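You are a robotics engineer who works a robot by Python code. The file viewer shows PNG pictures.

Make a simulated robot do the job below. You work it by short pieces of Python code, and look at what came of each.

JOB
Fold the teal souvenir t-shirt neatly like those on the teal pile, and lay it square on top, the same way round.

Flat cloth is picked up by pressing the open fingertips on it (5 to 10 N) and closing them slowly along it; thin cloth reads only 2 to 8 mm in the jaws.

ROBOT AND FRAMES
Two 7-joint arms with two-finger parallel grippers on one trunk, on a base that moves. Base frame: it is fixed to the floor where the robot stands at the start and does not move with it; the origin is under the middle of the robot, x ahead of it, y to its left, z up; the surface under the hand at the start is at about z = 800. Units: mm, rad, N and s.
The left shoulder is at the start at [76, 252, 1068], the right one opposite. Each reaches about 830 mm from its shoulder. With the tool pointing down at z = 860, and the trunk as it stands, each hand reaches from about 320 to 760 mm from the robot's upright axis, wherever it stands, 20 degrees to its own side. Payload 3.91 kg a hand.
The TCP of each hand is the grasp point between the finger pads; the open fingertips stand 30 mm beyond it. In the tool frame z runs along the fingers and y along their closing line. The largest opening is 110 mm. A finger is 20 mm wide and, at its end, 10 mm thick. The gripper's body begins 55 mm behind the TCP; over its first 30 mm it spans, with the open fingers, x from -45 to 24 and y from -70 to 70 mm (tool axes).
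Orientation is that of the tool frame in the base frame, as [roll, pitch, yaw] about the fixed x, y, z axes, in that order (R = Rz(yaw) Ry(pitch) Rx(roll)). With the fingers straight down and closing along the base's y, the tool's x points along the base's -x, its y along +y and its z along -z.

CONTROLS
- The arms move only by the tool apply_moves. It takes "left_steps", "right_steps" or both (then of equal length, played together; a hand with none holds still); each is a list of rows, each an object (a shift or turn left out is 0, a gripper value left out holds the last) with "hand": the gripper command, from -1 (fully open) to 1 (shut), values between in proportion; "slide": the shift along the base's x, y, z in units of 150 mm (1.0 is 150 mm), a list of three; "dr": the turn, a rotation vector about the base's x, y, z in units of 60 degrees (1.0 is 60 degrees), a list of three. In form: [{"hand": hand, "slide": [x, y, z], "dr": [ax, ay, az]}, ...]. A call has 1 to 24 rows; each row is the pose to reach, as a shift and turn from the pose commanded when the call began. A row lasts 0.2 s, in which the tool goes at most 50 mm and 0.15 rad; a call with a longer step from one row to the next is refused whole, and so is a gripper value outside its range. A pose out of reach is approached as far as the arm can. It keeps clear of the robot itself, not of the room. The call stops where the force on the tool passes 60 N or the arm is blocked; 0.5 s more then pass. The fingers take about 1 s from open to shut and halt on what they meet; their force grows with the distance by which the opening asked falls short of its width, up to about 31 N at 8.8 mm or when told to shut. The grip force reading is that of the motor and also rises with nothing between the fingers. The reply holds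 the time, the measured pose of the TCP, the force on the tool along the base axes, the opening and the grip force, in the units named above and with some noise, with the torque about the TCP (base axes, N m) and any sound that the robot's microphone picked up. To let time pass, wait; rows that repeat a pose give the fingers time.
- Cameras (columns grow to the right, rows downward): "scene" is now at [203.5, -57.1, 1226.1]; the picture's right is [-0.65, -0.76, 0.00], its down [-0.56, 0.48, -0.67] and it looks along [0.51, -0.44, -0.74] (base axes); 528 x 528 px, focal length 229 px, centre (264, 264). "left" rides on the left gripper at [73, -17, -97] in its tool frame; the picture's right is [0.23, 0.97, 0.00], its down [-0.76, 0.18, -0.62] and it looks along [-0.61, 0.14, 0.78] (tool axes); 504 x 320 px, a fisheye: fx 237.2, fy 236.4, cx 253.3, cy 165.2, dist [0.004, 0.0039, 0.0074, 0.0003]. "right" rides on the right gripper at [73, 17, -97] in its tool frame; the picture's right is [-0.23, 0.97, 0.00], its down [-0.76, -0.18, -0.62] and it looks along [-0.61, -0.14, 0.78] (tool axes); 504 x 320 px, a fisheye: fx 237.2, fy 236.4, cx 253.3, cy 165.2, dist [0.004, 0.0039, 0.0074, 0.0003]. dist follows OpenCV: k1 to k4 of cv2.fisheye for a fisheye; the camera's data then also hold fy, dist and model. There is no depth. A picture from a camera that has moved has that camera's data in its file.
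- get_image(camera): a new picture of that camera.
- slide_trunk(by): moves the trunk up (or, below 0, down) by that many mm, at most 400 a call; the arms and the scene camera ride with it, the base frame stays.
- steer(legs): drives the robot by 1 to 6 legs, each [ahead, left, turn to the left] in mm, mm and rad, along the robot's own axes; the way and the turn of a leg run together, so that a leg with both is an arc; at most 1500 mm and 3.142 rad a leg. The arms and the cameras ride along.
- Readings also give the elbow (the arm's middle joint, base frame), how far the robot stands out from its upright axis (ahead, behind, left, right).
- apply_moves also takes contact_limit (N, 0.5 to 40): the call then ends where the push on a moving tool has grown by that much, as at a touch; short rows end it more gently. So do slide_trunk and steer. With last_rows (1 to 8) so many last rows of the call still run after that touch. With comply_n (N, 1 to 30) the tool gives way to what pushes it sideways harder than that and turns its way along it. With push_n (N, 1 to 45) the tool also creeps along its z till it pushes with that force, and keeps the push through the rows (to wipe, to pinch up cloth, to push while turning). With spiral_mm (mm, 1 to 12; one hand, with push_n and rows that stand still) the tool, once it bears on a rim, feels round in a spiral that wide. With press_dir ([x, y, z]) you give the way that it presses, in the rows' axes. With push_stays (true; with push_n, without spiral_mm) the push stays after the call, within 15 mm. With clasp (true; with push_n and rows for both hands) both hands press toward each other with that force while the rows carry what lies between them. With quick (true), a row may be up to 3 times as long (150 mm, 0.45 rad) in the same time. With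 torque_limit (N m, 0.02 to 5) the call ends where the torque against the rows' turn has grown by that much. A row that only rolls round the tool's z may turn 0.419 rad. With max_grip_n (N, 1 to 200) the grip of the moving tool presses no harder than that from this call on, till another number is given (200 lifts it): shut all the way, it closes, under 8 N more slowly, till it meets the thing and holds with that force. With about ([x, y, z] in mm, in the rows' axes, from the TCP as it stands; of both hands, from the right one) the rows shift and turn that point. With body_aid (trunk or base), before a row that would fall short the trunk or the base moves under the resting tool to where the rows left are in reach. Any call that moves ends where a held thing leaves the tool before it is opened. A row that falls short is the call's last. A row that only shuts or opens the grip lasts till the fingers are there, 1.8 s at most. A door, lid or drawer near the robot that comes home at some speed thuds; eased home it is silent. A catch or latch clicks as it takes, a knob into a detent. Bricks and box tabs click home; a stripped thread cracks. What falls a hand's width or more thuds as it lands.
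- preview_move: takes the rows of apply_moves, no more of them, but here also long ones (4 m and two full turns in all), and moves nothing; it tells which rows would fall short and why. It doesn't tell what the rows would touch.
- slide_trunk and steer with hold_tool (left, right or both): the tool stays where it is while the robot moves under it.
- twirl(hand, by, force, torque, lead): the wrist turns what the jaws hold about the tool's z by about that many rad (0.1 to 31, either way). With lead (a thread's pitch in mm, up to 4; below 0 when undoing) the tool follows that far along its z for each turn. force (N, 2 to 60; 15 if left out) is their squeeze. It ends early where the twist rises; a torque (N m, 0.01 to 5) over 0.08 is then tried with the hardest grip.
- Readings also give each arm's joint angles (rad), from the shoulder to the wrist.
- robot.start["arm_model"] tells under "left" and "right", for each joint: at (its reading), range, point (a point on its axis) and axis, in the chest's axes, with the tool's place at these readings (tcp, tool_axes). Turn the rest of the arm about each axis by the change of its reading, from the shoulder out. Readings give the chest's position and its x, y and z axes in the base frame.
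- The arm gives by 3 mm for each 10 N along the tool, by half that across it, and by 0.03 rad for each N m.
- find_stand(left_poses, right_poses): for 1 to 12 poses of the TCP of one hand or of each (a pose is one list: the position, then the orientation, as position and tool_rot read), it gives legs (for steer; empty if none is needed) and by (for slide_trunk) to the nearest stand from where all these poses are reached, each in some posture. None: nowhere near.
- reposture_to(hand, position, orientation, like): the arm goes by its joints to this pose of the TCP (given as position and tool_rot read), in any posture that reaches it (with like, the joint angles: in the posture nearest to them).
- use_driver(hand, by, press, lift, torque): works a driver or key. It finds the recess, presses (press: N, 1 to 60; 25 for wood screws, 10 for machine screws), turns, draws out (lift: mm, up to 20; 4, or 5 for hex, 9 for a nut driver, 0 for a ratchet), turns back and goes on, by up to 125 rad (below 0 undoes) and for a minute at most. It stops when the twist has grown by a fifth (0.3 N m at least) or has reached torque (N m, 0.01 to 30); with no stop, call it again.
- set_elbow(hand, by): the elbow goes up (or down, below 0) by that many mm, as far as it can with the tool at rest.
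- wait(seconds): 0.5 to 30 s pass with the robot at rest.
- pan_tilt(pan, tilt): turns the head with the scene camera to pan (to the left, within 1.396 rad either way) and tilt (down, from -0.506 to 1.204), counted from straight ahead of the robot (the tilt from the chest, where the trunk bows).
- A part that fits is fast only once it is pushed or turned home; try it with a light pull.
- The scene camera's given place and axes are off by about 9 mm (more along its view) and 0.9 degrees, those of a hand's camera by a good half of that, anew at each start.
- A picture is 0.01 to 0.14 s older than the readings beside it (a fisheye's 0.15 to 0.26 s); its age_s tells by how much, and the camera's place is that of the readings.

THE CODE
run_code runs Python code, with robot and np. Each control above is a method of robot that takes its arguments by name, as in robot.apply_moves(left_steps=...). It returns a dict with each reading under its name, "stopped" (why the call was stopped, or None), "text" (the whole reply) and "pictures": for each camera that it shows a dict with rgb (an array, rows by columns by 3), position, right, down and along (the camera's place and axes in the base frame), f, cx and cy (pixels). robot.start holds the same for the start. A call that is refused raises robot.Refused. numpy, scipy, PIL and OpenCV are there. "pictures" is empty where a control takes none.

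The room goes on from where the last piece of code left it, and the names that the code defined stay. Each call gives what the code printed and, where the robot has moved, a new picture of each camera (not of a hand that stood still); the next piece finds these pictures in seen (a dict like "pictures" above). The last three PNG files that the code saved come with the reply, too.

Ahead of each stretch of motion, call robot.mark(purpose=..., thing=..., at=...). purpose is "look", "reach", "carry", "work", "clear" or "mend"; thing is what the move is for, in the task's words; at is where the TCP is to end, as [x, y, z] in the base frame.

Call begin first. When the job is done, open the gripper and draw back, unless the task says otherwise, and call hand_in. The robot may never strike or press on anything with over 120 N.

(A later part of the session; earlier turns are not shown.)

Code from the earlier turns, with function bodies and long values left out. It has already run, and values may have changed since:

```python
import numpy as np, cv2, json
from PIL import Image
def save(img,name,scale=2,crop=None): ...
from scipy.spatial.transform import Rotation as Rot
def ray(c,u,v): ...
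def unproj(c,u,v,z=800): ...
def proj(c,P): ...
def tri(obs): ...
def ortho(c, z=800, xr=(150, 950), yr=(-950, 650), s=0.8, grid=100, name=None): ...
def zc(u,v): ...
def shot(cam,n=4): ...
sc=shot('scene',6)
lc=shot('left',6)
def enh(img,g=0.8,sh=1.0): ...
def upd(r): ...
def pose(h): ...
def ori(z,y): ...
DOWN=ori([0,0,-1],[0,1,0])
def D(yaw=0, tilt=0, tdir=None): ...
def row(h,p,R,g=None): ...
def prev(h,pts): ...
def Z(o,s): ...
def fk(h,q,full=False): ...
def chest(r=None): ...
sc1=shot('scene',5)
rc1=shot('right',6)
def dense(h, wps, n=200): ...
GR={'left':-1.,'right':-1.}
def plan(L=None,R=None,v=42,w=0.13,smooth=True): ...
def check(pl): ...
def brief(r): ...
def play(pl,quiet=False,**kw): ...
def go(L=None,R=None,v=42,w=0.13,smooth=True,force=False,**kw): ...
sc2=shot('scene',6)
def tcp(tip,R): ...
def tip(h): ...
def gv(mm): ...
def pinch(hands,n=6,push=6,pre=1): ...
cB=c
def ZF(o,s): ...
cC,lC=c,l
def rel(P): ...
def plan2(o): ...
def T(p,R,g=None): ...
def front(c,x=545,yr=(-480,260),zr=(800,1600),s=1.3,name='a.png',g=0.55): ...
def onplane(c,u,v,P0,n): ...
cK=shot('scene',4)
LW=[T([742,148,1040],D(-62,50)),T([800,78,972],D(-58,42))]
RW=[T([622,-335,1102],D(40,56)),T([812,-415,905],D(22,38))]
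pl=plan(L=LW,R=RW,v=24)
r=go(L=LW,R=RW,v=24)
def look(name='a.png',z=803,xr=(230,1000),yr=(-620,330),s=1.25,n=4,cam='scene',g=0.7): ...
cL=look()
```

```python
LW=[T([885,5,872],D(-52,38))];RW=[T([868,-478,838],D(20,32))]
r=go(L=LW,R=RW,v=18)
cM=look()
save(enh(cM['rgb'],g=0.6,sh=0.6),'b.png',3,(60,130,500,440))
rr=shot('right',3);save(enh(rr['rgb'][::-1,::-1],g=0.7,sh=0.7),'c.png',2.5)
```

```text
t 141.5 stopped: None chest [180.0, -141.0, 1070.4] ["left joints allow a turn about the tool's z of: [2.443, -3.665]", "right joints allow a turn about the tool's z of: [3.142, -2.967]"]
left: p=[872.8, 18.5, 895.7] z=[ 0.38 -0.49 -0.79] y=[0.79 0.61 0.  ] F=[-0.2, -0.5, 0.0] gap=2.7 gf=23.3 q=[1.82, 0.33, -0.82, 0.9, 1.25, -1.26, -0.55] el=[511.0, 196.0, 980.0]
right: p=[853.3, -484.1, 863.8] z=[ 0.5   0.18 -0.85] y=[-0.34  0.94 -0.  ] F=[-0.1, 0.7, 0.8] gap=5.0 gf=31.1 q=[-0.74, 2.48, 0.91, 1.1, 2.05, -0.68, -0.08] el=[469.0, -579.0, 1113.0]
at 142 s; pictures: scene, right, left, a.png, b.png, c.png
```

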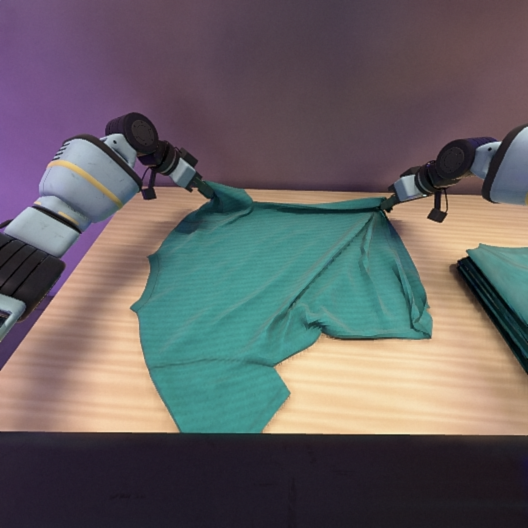

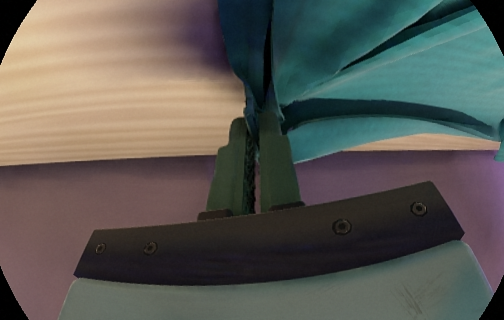

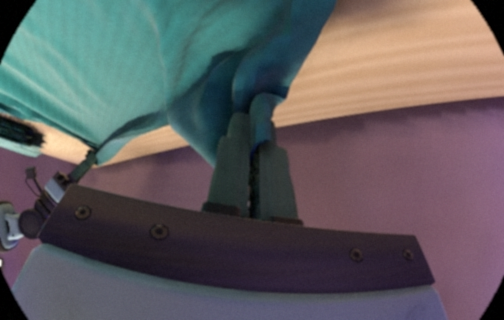

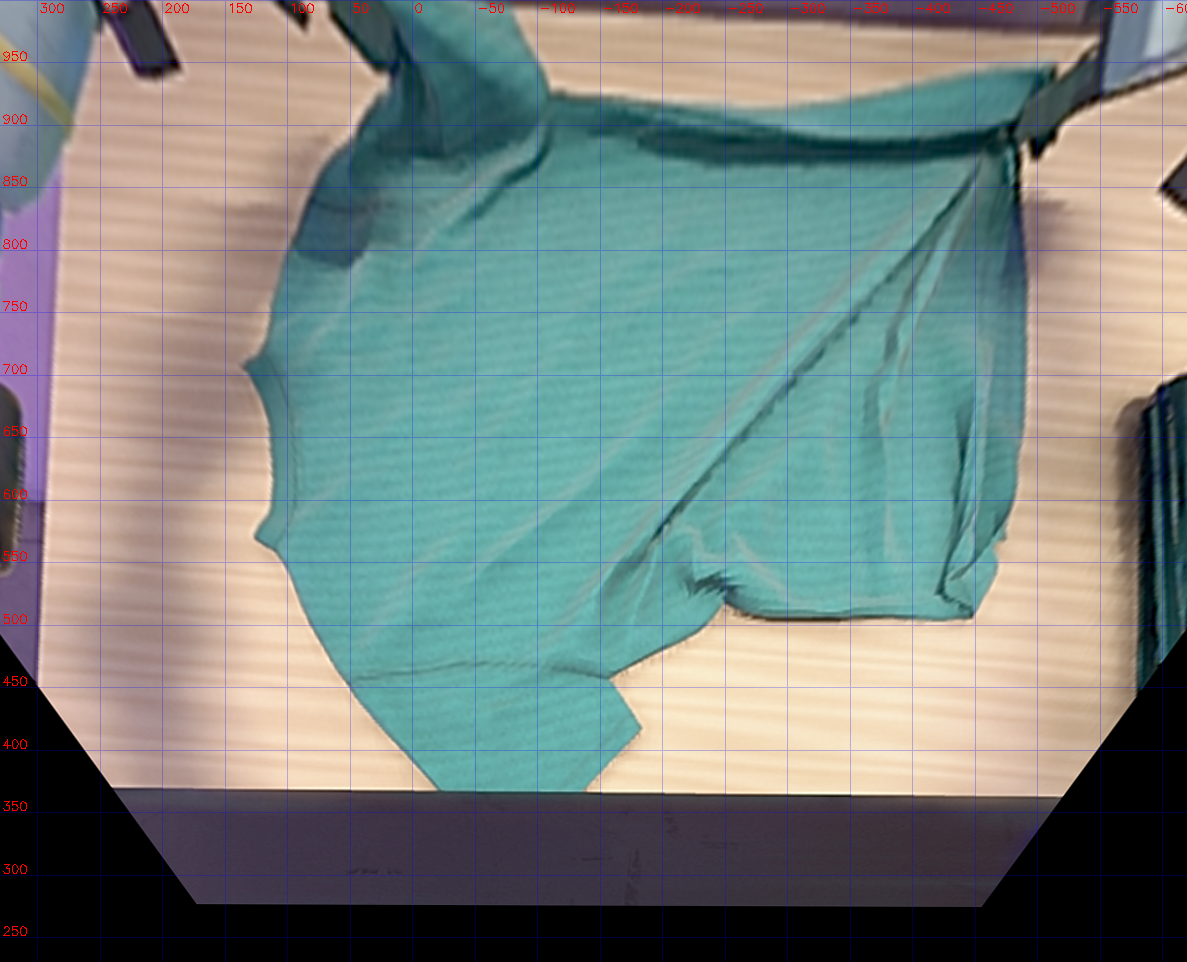

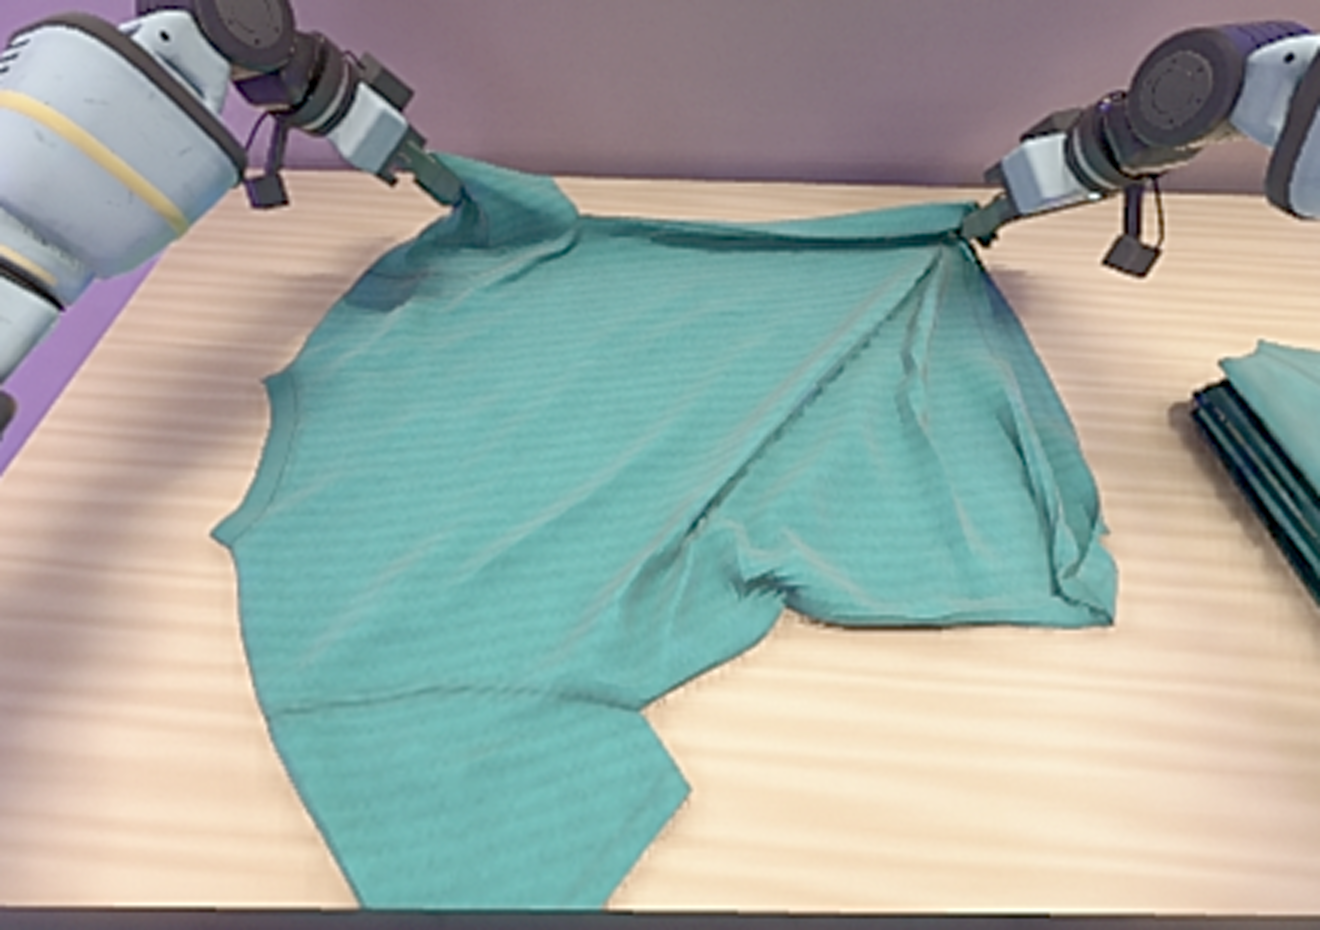

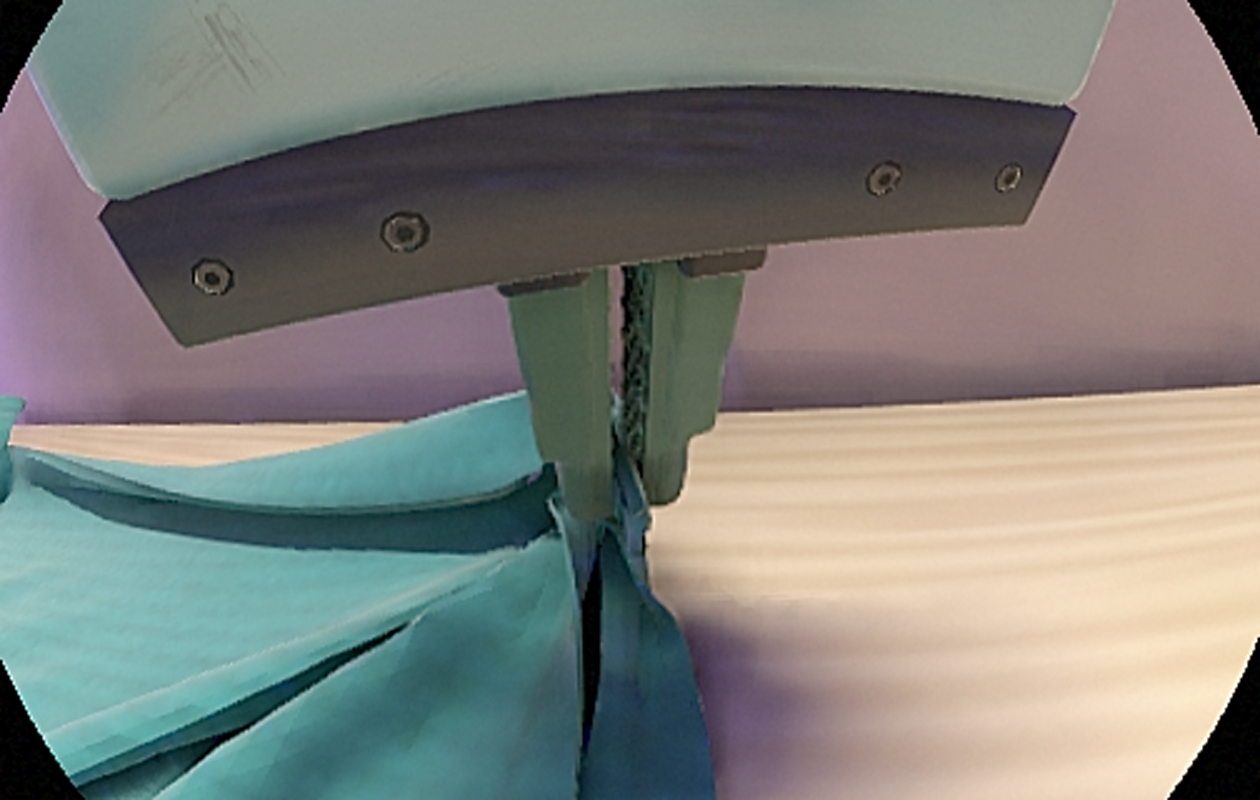

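```python
def opn(hands,mm=40,n=2):
    st={}
    for h in hands:
        st[h+'_steps']=[{'hand':float(gv(mm))}]*n;GR[h]=gv(mm)
    r=upd(robot.apply_moves(**st));return r
robot.mark(purpose='clear',thing='far hem corner of the teal t-shirt',at=[820,-490,925])
r=opn(['right'],40,1)
R2=D(85,0)
r=go(R=[T([845,-484,890],D(25,30)),T([690,-470,925],D(55,15),gv(50)),T([510,-440,880],R2,gv(50))],v=36)
cN=look()
rr=shot('right',4);ortho(dict(rr,rgb=enh(rr['rgb'],g=0.7,sh=0.6)),z=803,xr=(400,700),yr=(-560,-200),s=3,grid=20,name='b.png')
save(enh(cN['rgb'],g=0.6,sh=0.6),'c.png',3,(60,130,500,440))
```

```text
t 146.5 stopped: None chest [180.0, -141.1, 1070.5] ["right joints allow a turn about the tool's z of: [3.665, -2.443]"]
left: p=[872.8, 18.4, 895.8] z=[ 0.38 -0.49 -0.79] y=[0.79 0.61 0.  ] F=[0.1, -0.6, -0.2] gap=2.7 gf=24.3 q=[1.82, 0.33, -0.82, 0.9, 1.25, -1.26, -0.55] el=[511.0, 196.0, 980.0]
right: p=[509.6, -440.9, 910.1] z=[ 0. -0. -1.] y=[-1.    0.09 -0.  ] F=[0.3, -0.2, 0.0] gap=50.0 gf=0.1 q=[-0.21, 2.04, 0.8, 2.29, 1.8, -1.34, -0.46] el=[327.0, -682.0, 1165.0]
at 146 s; pictures: scene, right, a.png, b.png, c.png
```

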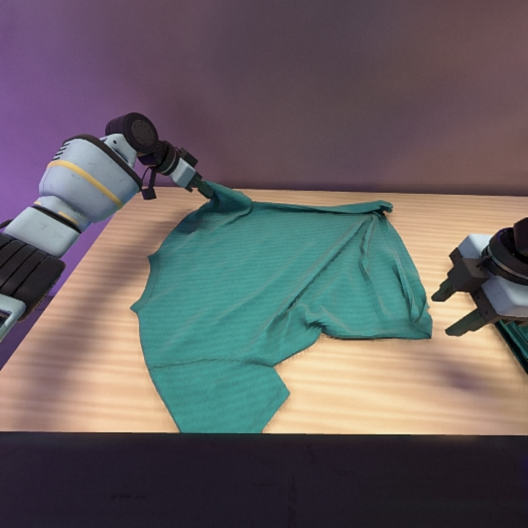

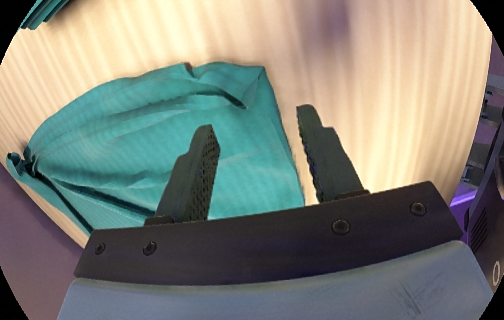

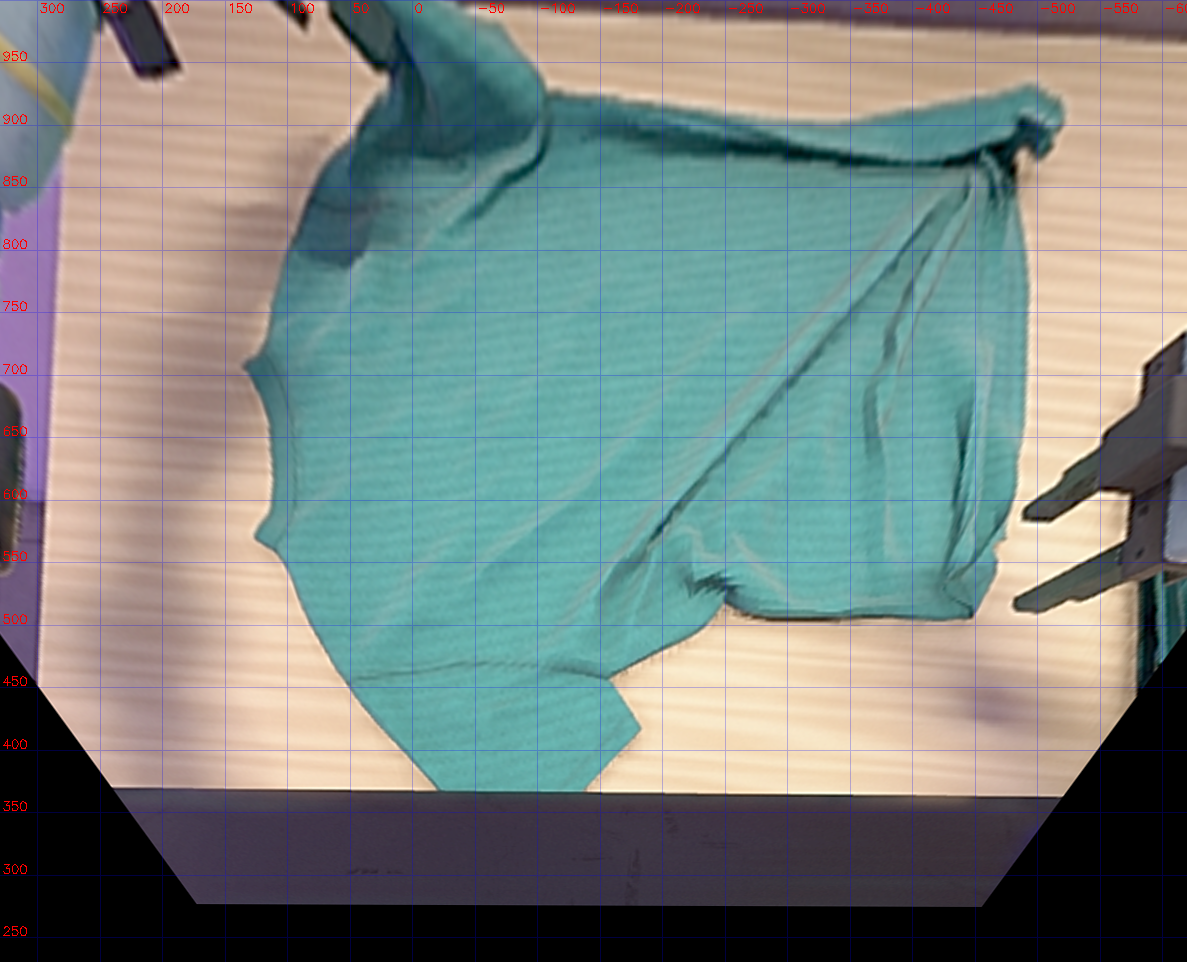

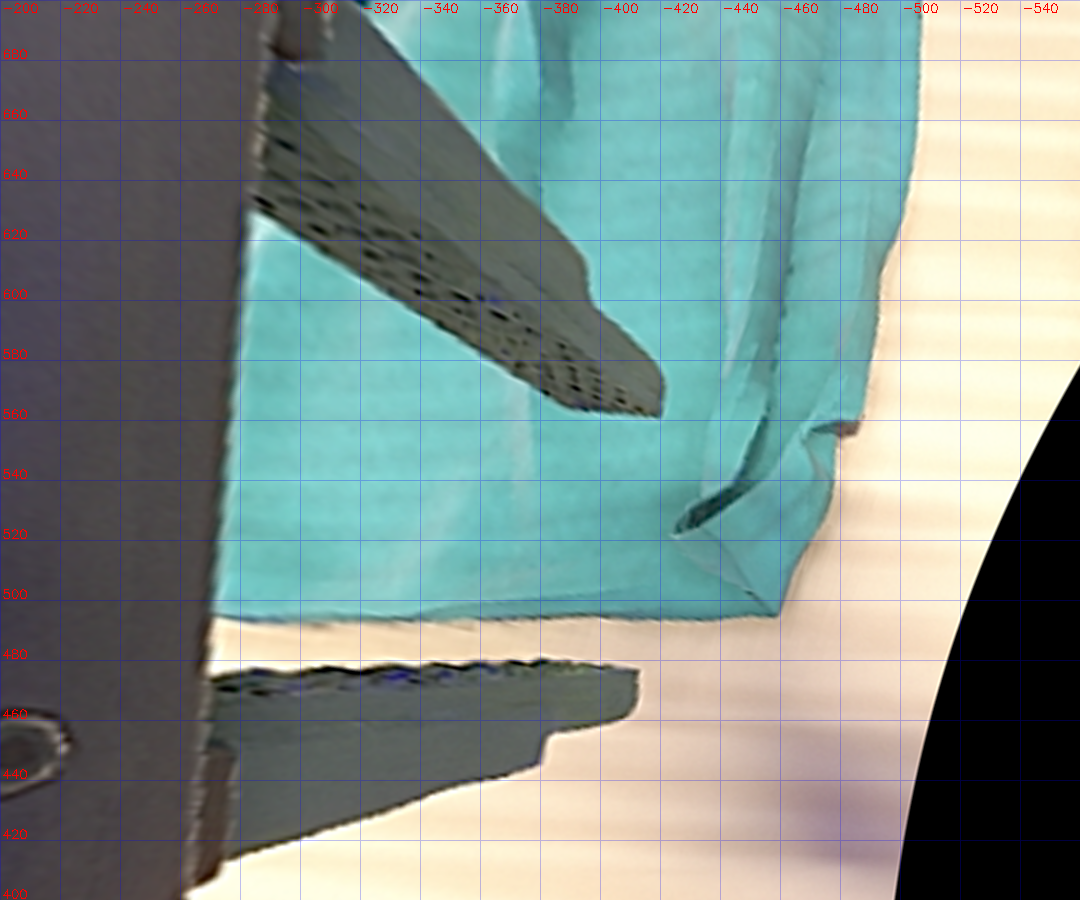

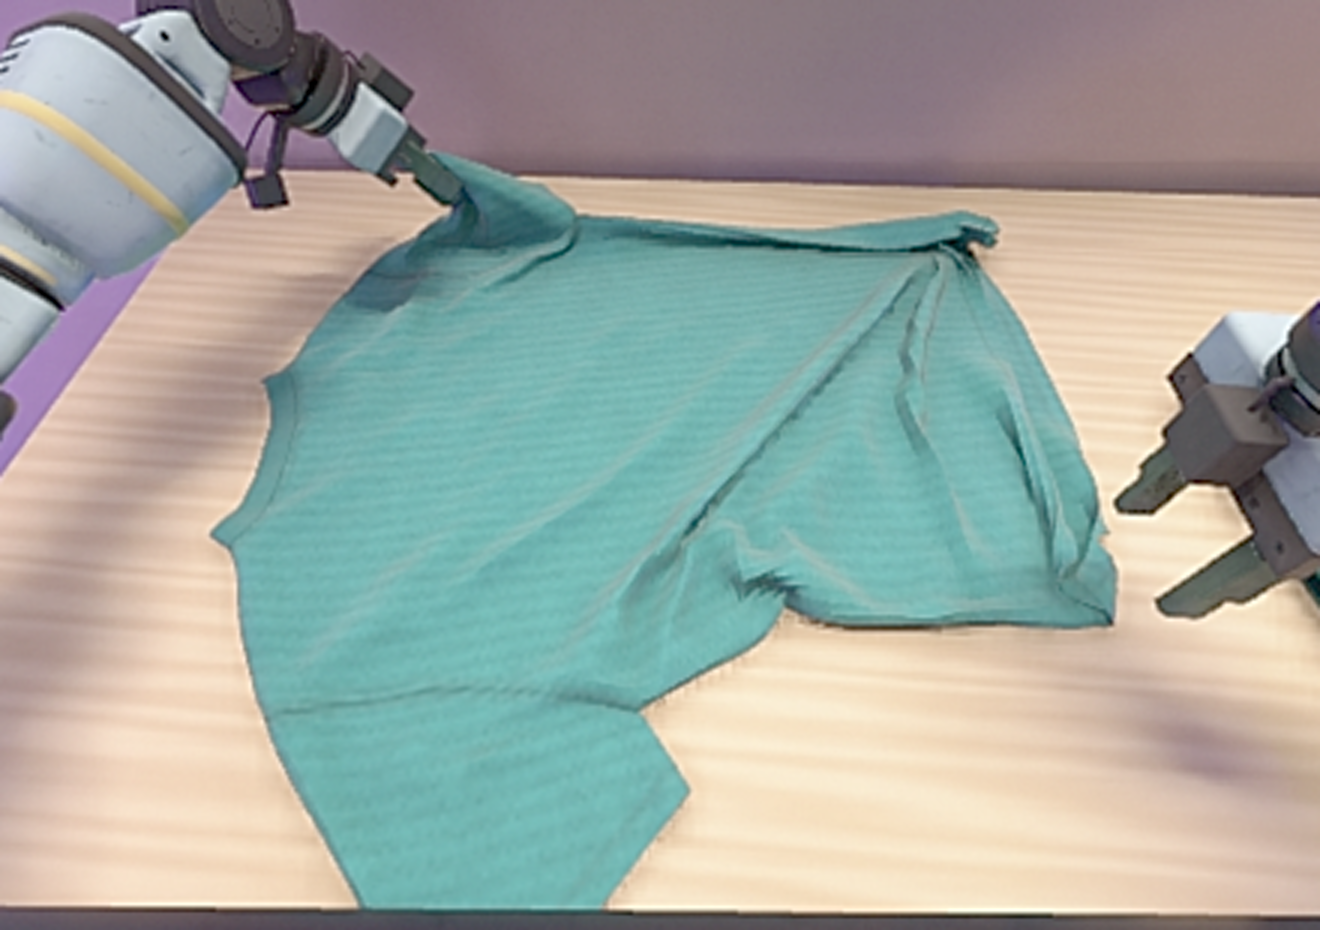

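```python
rN=rr
save(enh(rr['rgb'][::-1,::-1],g=0.7,sh=0.7),'a.png',6,(330,90,504,270))
save(enh(cN['rgb'],g=0.6,sh=0.6),'b.png',10,(330,185,420,245))
ortho(dict(rr,rgb=enh(rr['rgb'],g=0.7,sh=0.6)),z=803,xr=(440,960),yr=(-620,-200),s=2,grid=50,name='c.png')
```

```text
at 146 s; pictures: a.png, b.png, c.png
```

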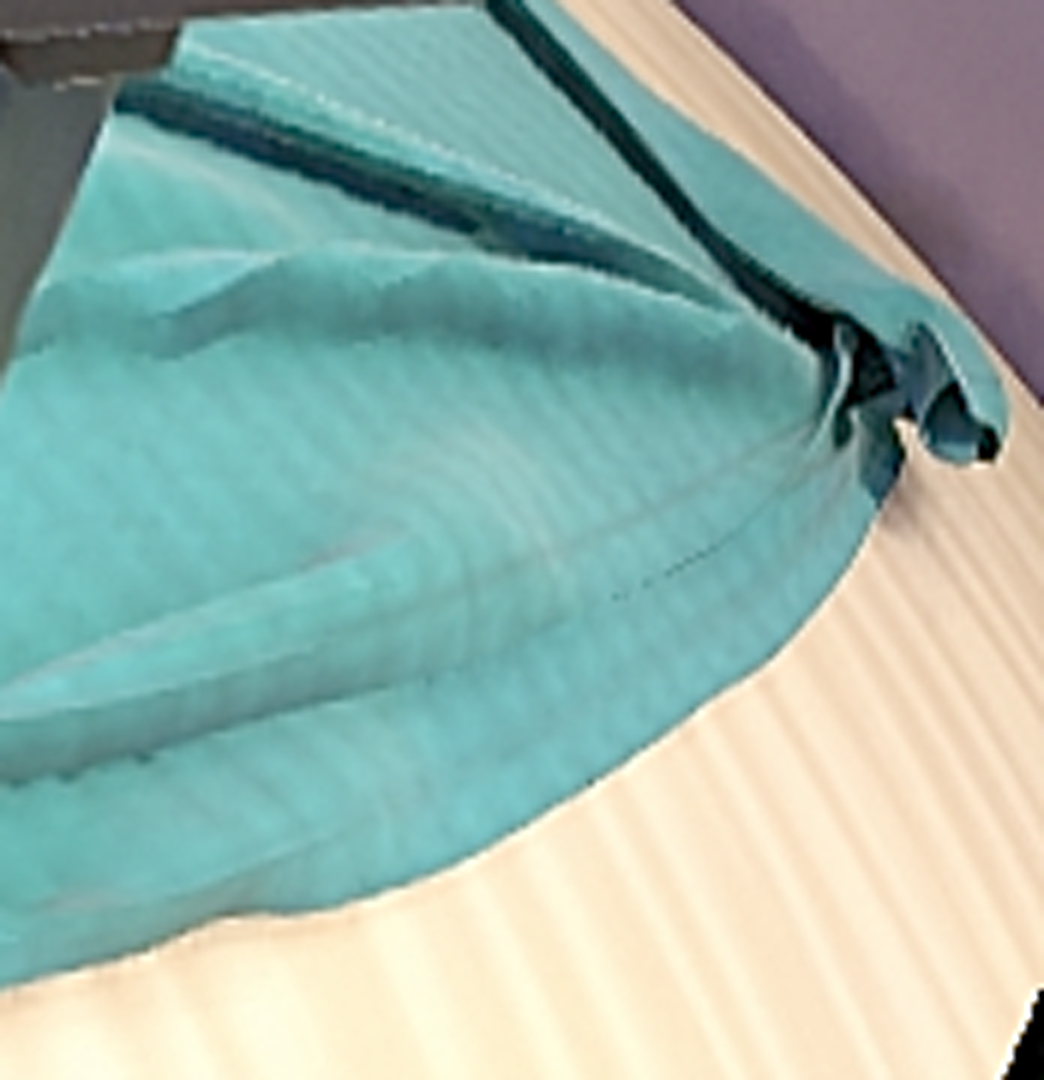

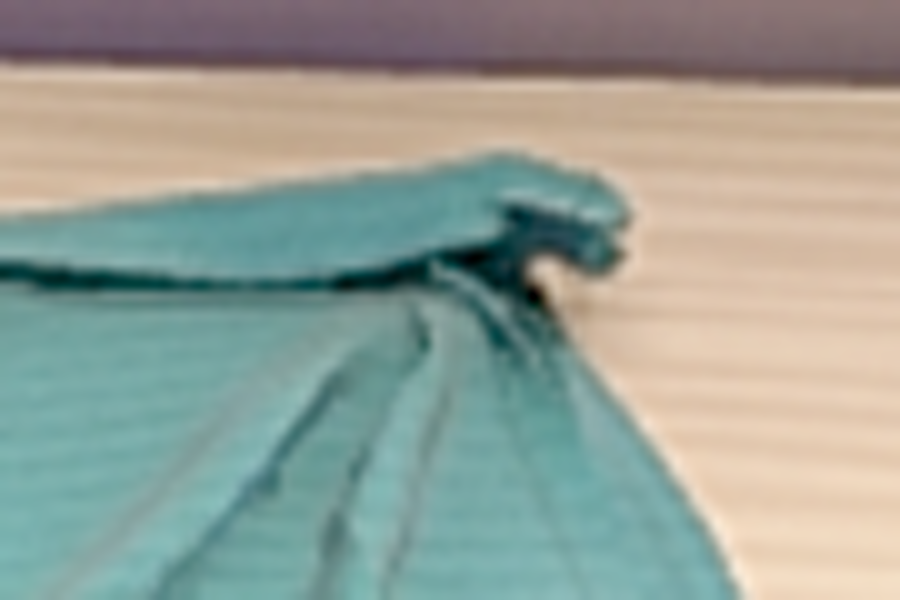

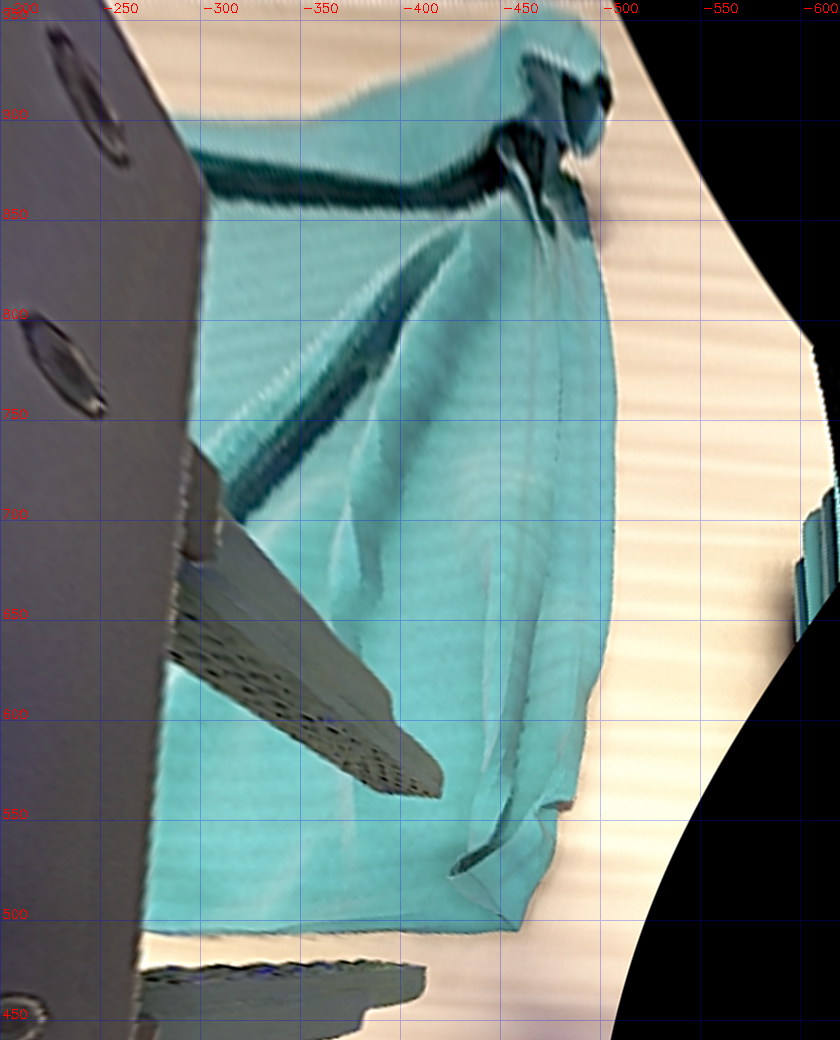

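```python
R2=D(90,0)
robot.mark(purpose='reach',thing='near hem corner of the teal t-shirt',at=tcp([499,-442,801],R2).tolist())
r=go(R=[T([499,-442,812],R2,gv(38)),],v=30,quiet=True)
r=go(R=[T([499,-442,795],R2)],v=8,contact_limit=4)
print(tip('right'))
r=pinch(['right'],n=4,push=6,pre=0)
rr=shot('right',3);save(enh(rr['rgb'][::-1,::-1],g=0.7,sh=0.7),'c.png',2.5)
```

```text
t 148.8 stopped: stopped in row 3 (right hand): the force on the tool changed by as much as was asked; the commanded pose now lies on the row's line, as far along as the tool got chest [179.7, -140.9, 1070.5] ["right joints allow a turn about the tool's z of: [3.491, -2.443]", "stopped in row 3 (right hand): the force on the tool changed by as much as was asked; the commanded pose now lies on the row's line, as far along as the tool got"]
left: p=[872.5, 18.5, 895.9] z=[ 0.38 -0.49 -0.79] y=[0.79 0.61 0.  ] F=[0.1, -0.2, 0.0] gap=2.7 gf=24.0 q=[1.82, 0.33, -0.82, 0.9, 1.25, -1.26, -0.55] el=[511.0, 196.0, 980.0]
right: p=[499.6, -441.7, 834.7] z=[ 0. -0. -1.] y=[-1.  0. -0.] F=[-0.4, -0.3, 2.5] gap=37.9 gf=0.1 q=[-0.36, 2.05, 0.7, 2.33, 1.58, -1.17, -0.46] el=[345.0, -680.0, 1144.0]
[ 499.70768271 -441.73034494  804.70020861]
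t 150.8 stopped: None chest [179.8, -140.9, 1070.5] ["right joints allow a turn about the tool's z of: [3.491, -2.443]"]
left: p=[872.7, 18.6, 895.8] z=[ 0.38 -0.49 -0.79] y=[0.79 0.61 0.  ] F=[0.2, -0.4, 0.1] gap=2.7 gf=24.2 q=[1.82, 0.33, -0.82, 0.9, 1.25, -1.26, -0.55] el=[511.0, 196.0, 980.0]
right: p=[500.3, -441.5, 834.2] z=[ 0. -0. -1.] y=[-1.    0.01 -0.  ] F=[1.5, -0.5, 5.8] gap=0.0 gf=24.1 q=[-0.36, 2.05, 0.69, 2.33, 1.58, -1.17, -0.46] el=[346.0, -680.0, 1144.0]
at 151 s; pictures: scene, right, c.png
```

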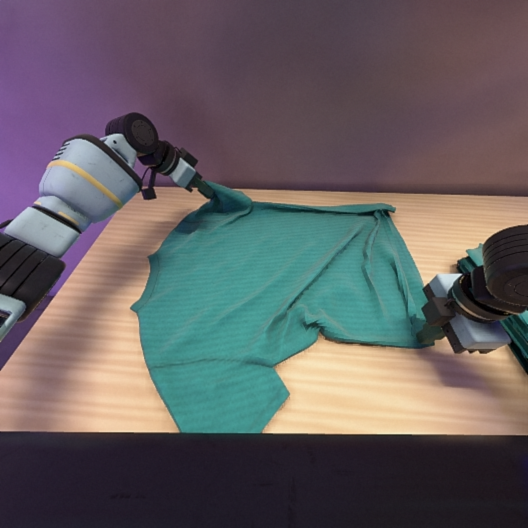

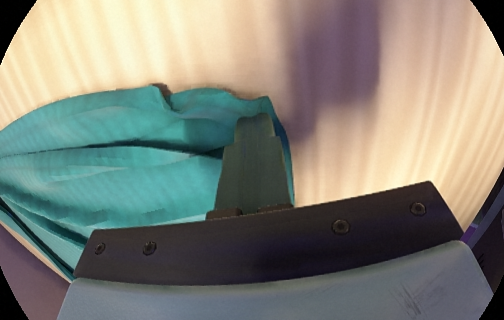

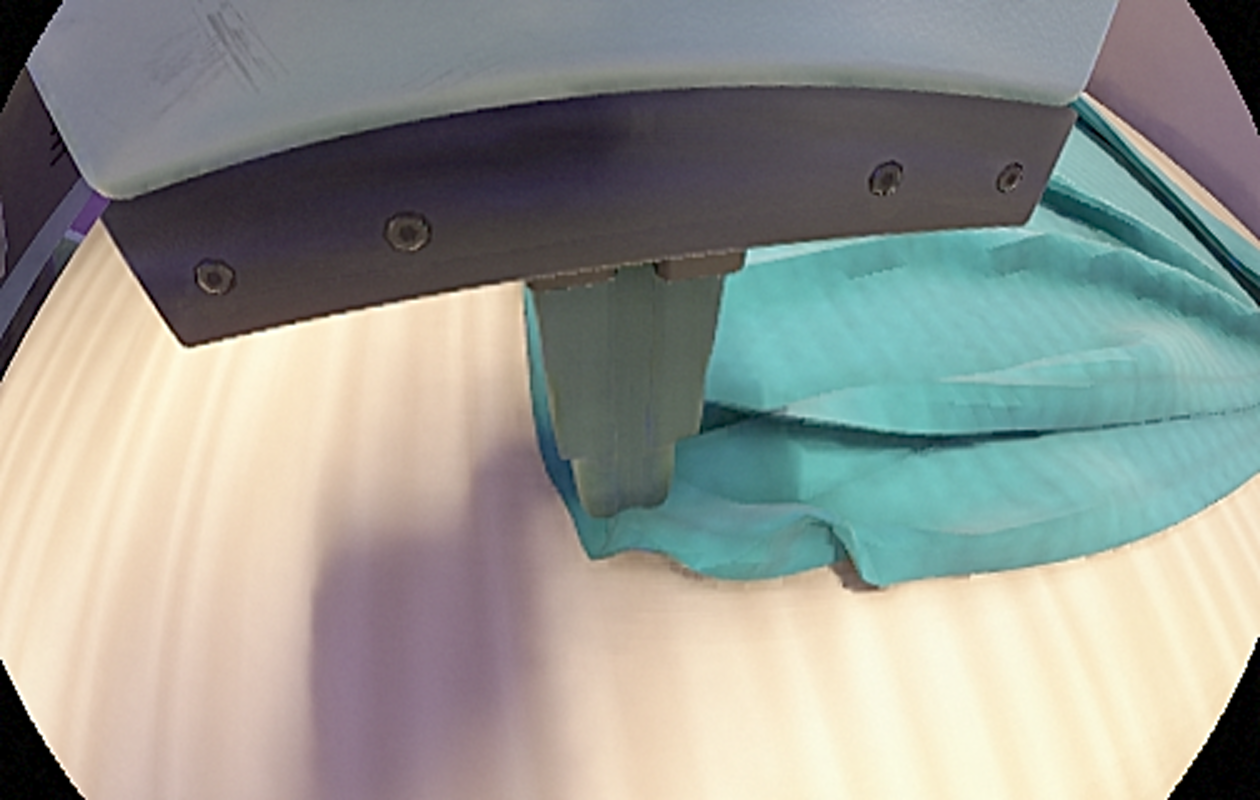

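```python
def stroke(h,to,push=5,v=16,R=None,**kw):
    t0=tip(h);R0=pose(h)[1]
    pl=plan(**{'L' if h=='left' else 'R':[T([to[0],to[1],t0[2]],R or R0)]},v=v)
    return play(pl,push_n=push,**kw)
robot.mark(purpose='work',thing='near hem corner: smooth it outward',at=[435,-512,834])
r=stroke('right',(432,-512),push=4.5)
cO=look()
rr=shot('right',3);save(enh(rr['rgb'][::-1,::-1],g=0.7,sh=0.7),'c.png',2.5)
```

```text
t 153.3 stopped: None chest [179.8, -140.7, 1070.5] ["right joints allow a turn about the tool's z of: [3.665, -2.269]"]
left: p=[872.7, 18.8, 895.8] z=[ 0.38 -0.49 -0.78] y=[0.79 0.62 0.  ] F=[-0.2, -0.5, 0.1] gap=2.7 gf=24.4 q=[1.82, 0.33, -0.82, 0.9, 1.25, -1.26, -0.55] el=[511.0, 196.0, 980.0]
right: p=[432.1, -511.7, 834.4] z=[ 0.01  0.   -1.  ] y=[-1.    0.   -0.01] F=[1.3, 2.0, 5.5] gap=0.0 gf=23.5 q=[-0.15, 1.5, 0.59, 2.48, 1.44, -1.53, -0.71] el=[209.0, -726.0, 1038.0]
at 154 s; pictures: scene, right, a.png, c.png
```

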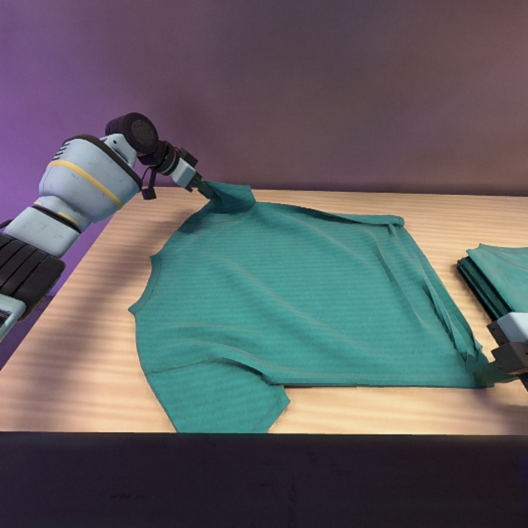

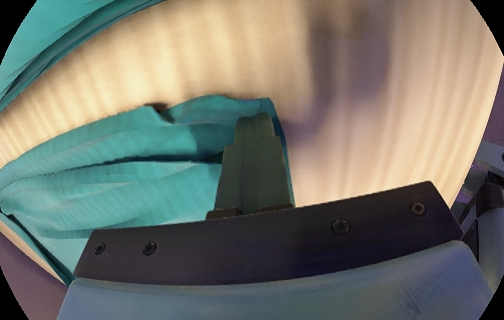

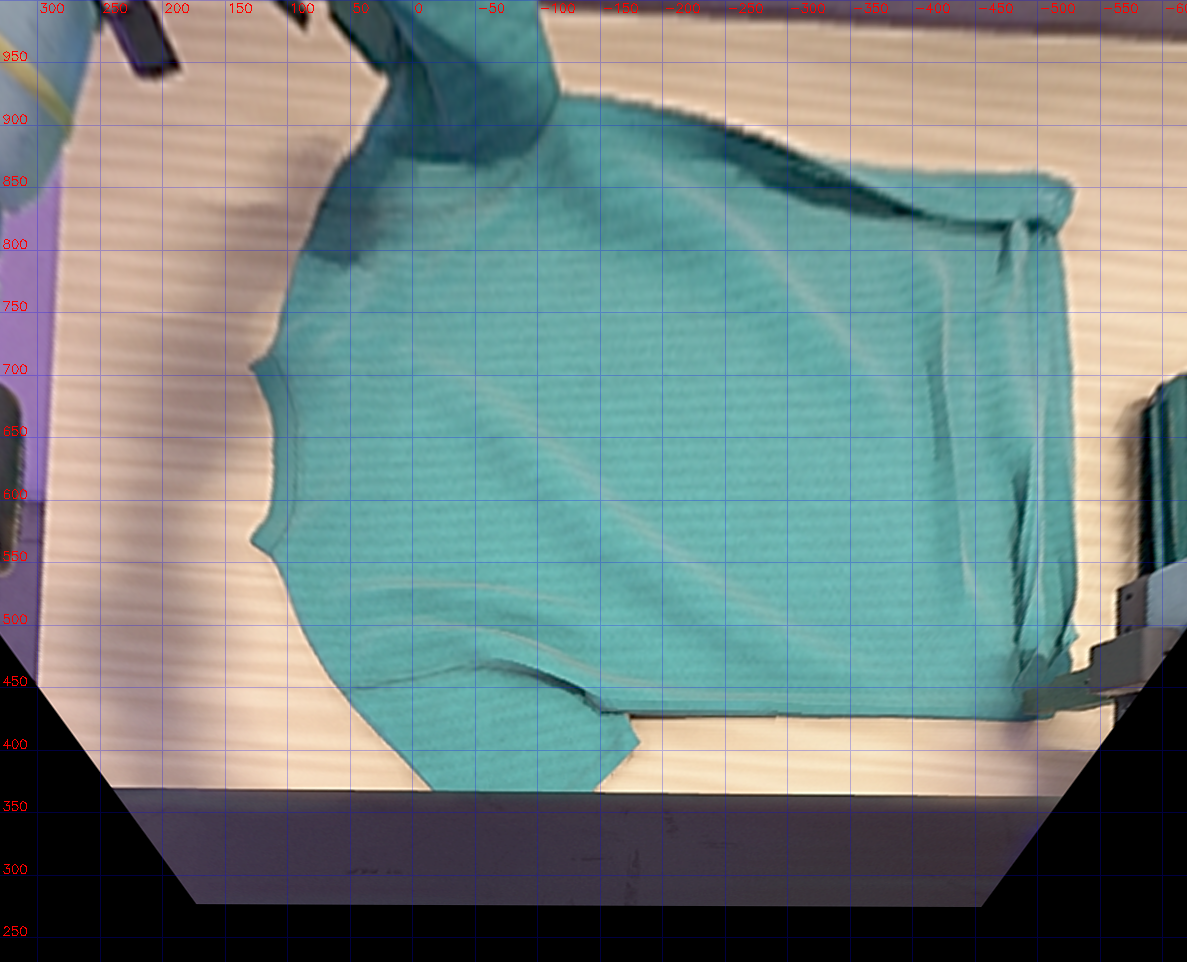

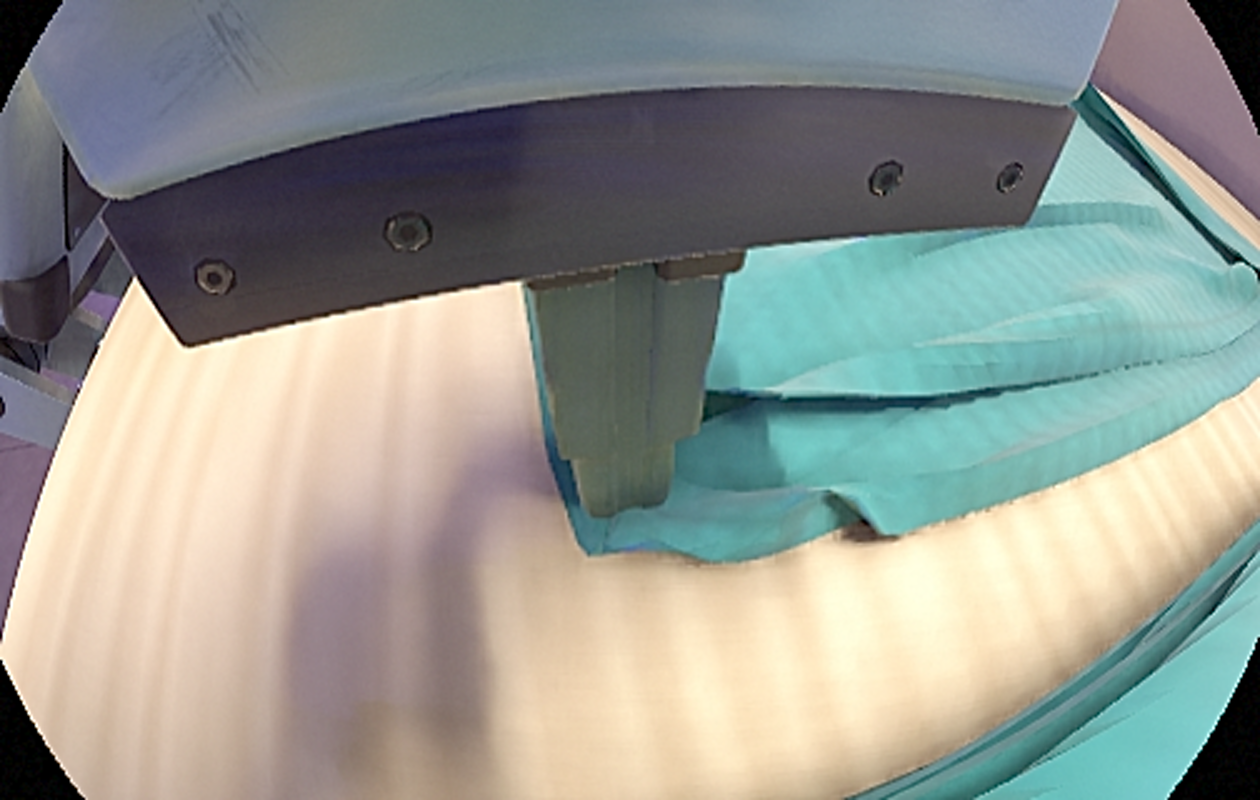

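```python
OB=[(sc,[430.8,-20.2,1136.9],DOWN,110,-1),(sc,[355.6,-480.9,1119.6],DOWN,110,1),(sc1,[430.6,-161.7,1136.9],DOWN,110,1),(sc1,[430.6,-161.7,1136.9],DOWN,110,-1),
(sc2,[440.3,-384.8,1009.7],DOWN,82,1),(sc2,[429.9,60.6,1100],D(-20,10),110,-1),(cB,[479.8,59.7,1049.8],D(-75,70),110,1),(cB,[479.8,59.7,1049.8],D(-75,70),110,-1),
(cC,[410.3,-165.9,1074.9],D(-8,85),60,1),(cN,[509.6,-440.9,910.1],D(85,0),50,1),(cN,[509.6,-440.9,910.1],D(85,0),50,-1),(cO,[432.1,-511.7,834.4],D(90,0),0,1)]
def fbox(p,R,gap,s):
    M=R.as_matrix();o=[]
    for zz in (30,5):
        for a,b in((-10,0),(10,0),(10,10),(-10,10)):
            o.append(np.array(p)+M@np.array([a,s*(gap/2+b),zz]))
    return np.array(o)
def montage(fix=lambda c:c,name='a.png'):
    tiles=[];org=[]
    for c_,p,R,gap,s in OB:
        B=fbox(p,R,gap,s);u0=proj(c_,B[:4].mean(0));o=(u0-20).round().astype(int);org.append(o)
        pad=cv2.copyMakeBorder(enh(c_['rgb'],g=0.6,sh=0.5),30,30,30,30,cv2.BORDER_CONSTANT)
        t=cv2.resize(pad[o[1]+30:o[1]+70,o[0]+30:o[0]+70],None,fx=8,fy=8,interpolation=cv2.INTER_CUBIC)
        uv=((proj(fix(c_),B)-o+.5)*8-.5).round().astype(int)
        cv2.polylines(t,[uv[:4].reshape(-1,1,2)],True,(255,255,0),1)
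        for i in range(4): cv2.line(t,tuple(map(int,uv[i])),tuple(map(int,uv[i+4])),(255,0,0),1)
        tiles.append(t)
    Image.fromarray(np.vstack([np.hstack(tiles[i:i+4]) for i in (0,4,8)])).save(name);return org
org=montage()
```

```text
at 154 s; pictures: a.png
```

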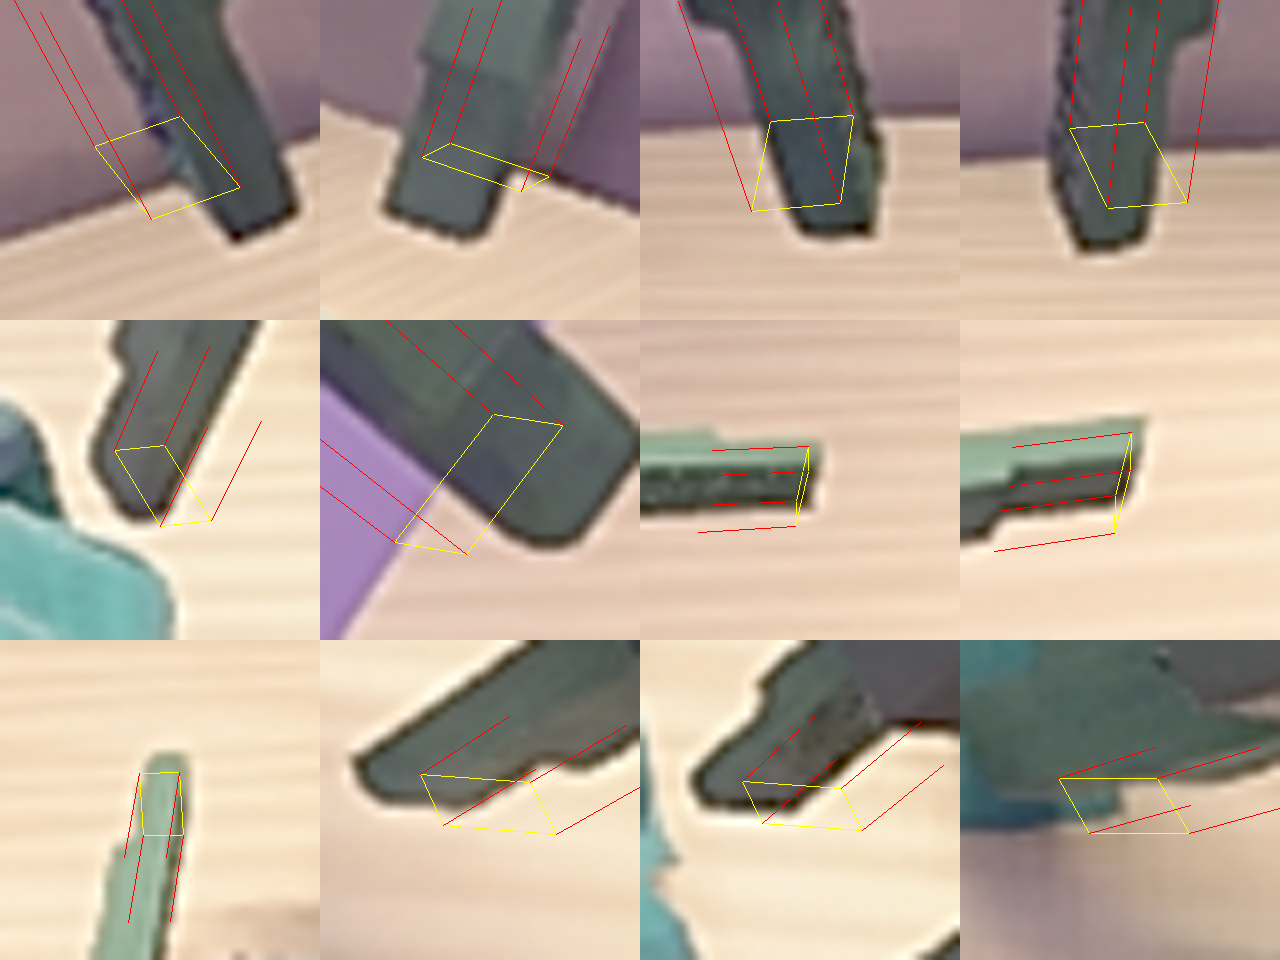

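```python
from scipy.optimize import least_squares
off=np.array([[70,23],[-45,42],[38,28],[-38,42],[-38,-5],[85,5],[12,-12],[14,-17],[8,-18],[-65,-20],[-52,-18],[-62,-36]])/8
def corr(c,x):
    R=np.array([c['right'],c['down'],c['along']]).T
    R2=R@Rot.from_rotvec(np.array(x[3:6])/1000).as_matrix()
    return dict(c,position=np.array(c['position'])+R@np.array(x[:3]),right=R2[:,0],down=R2[:,1],along=R2[:,2])
def res(x):
    o=[]
    for (c_,p,R,gap,s),d in zip(OB,off):
        P=fbox(p,R,gap,s)[:4].mean(0);dist=np.linalg.norm(P-c_['position'])
        sig=np.hypot(0.8,2.5*229/dist)
        o+=list((proj(corr(c_,x),P)-proj(c_,P)-d)/sig)
    return np.r_[o,x[:3]/10,x[3:]/15]
f=least_squares(res,np.zeros(6));XS=f.x;print(XS.round(1),res(XS).round(1))
fixS=lambda c:corr(c,XS)
montage(fixS)
print(unproj(fixS(sc),503,191,801),unproj(rc1,12,86,801))
print(unproj(fixS(cK),50,468,801),unproj(lc,1088/2.5,65/2.5,801))
print(unproj(fixS(cN),60+1113/3,130+624/3,804))
```

```text
[ -0.3   3.  -13.4   8.6   3.    2. ] [-0.4  0.  -0.2 -0.3 -0.1  0.   0.9 -0.5  0.2  0.6 -0.4  0.   0.3  0.4
  0.5 -0.5 -0.4  0.   0.2 -0.4 -0.2  0.6 -0.2  0.1 -0.   0.3 -1.3  0.6
  0.2  0.1]
[  202.56136812 -1209.58075682   801.        ] [  214.22569869 -1215.85768943   801.        ]
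[270.99799232 316.90390736 801.        ] [260.06210125 313.55986167 801.        ]
[ 500.95091983 -455.66380904  804.        ]
at 154 s; pictures: a.png
```

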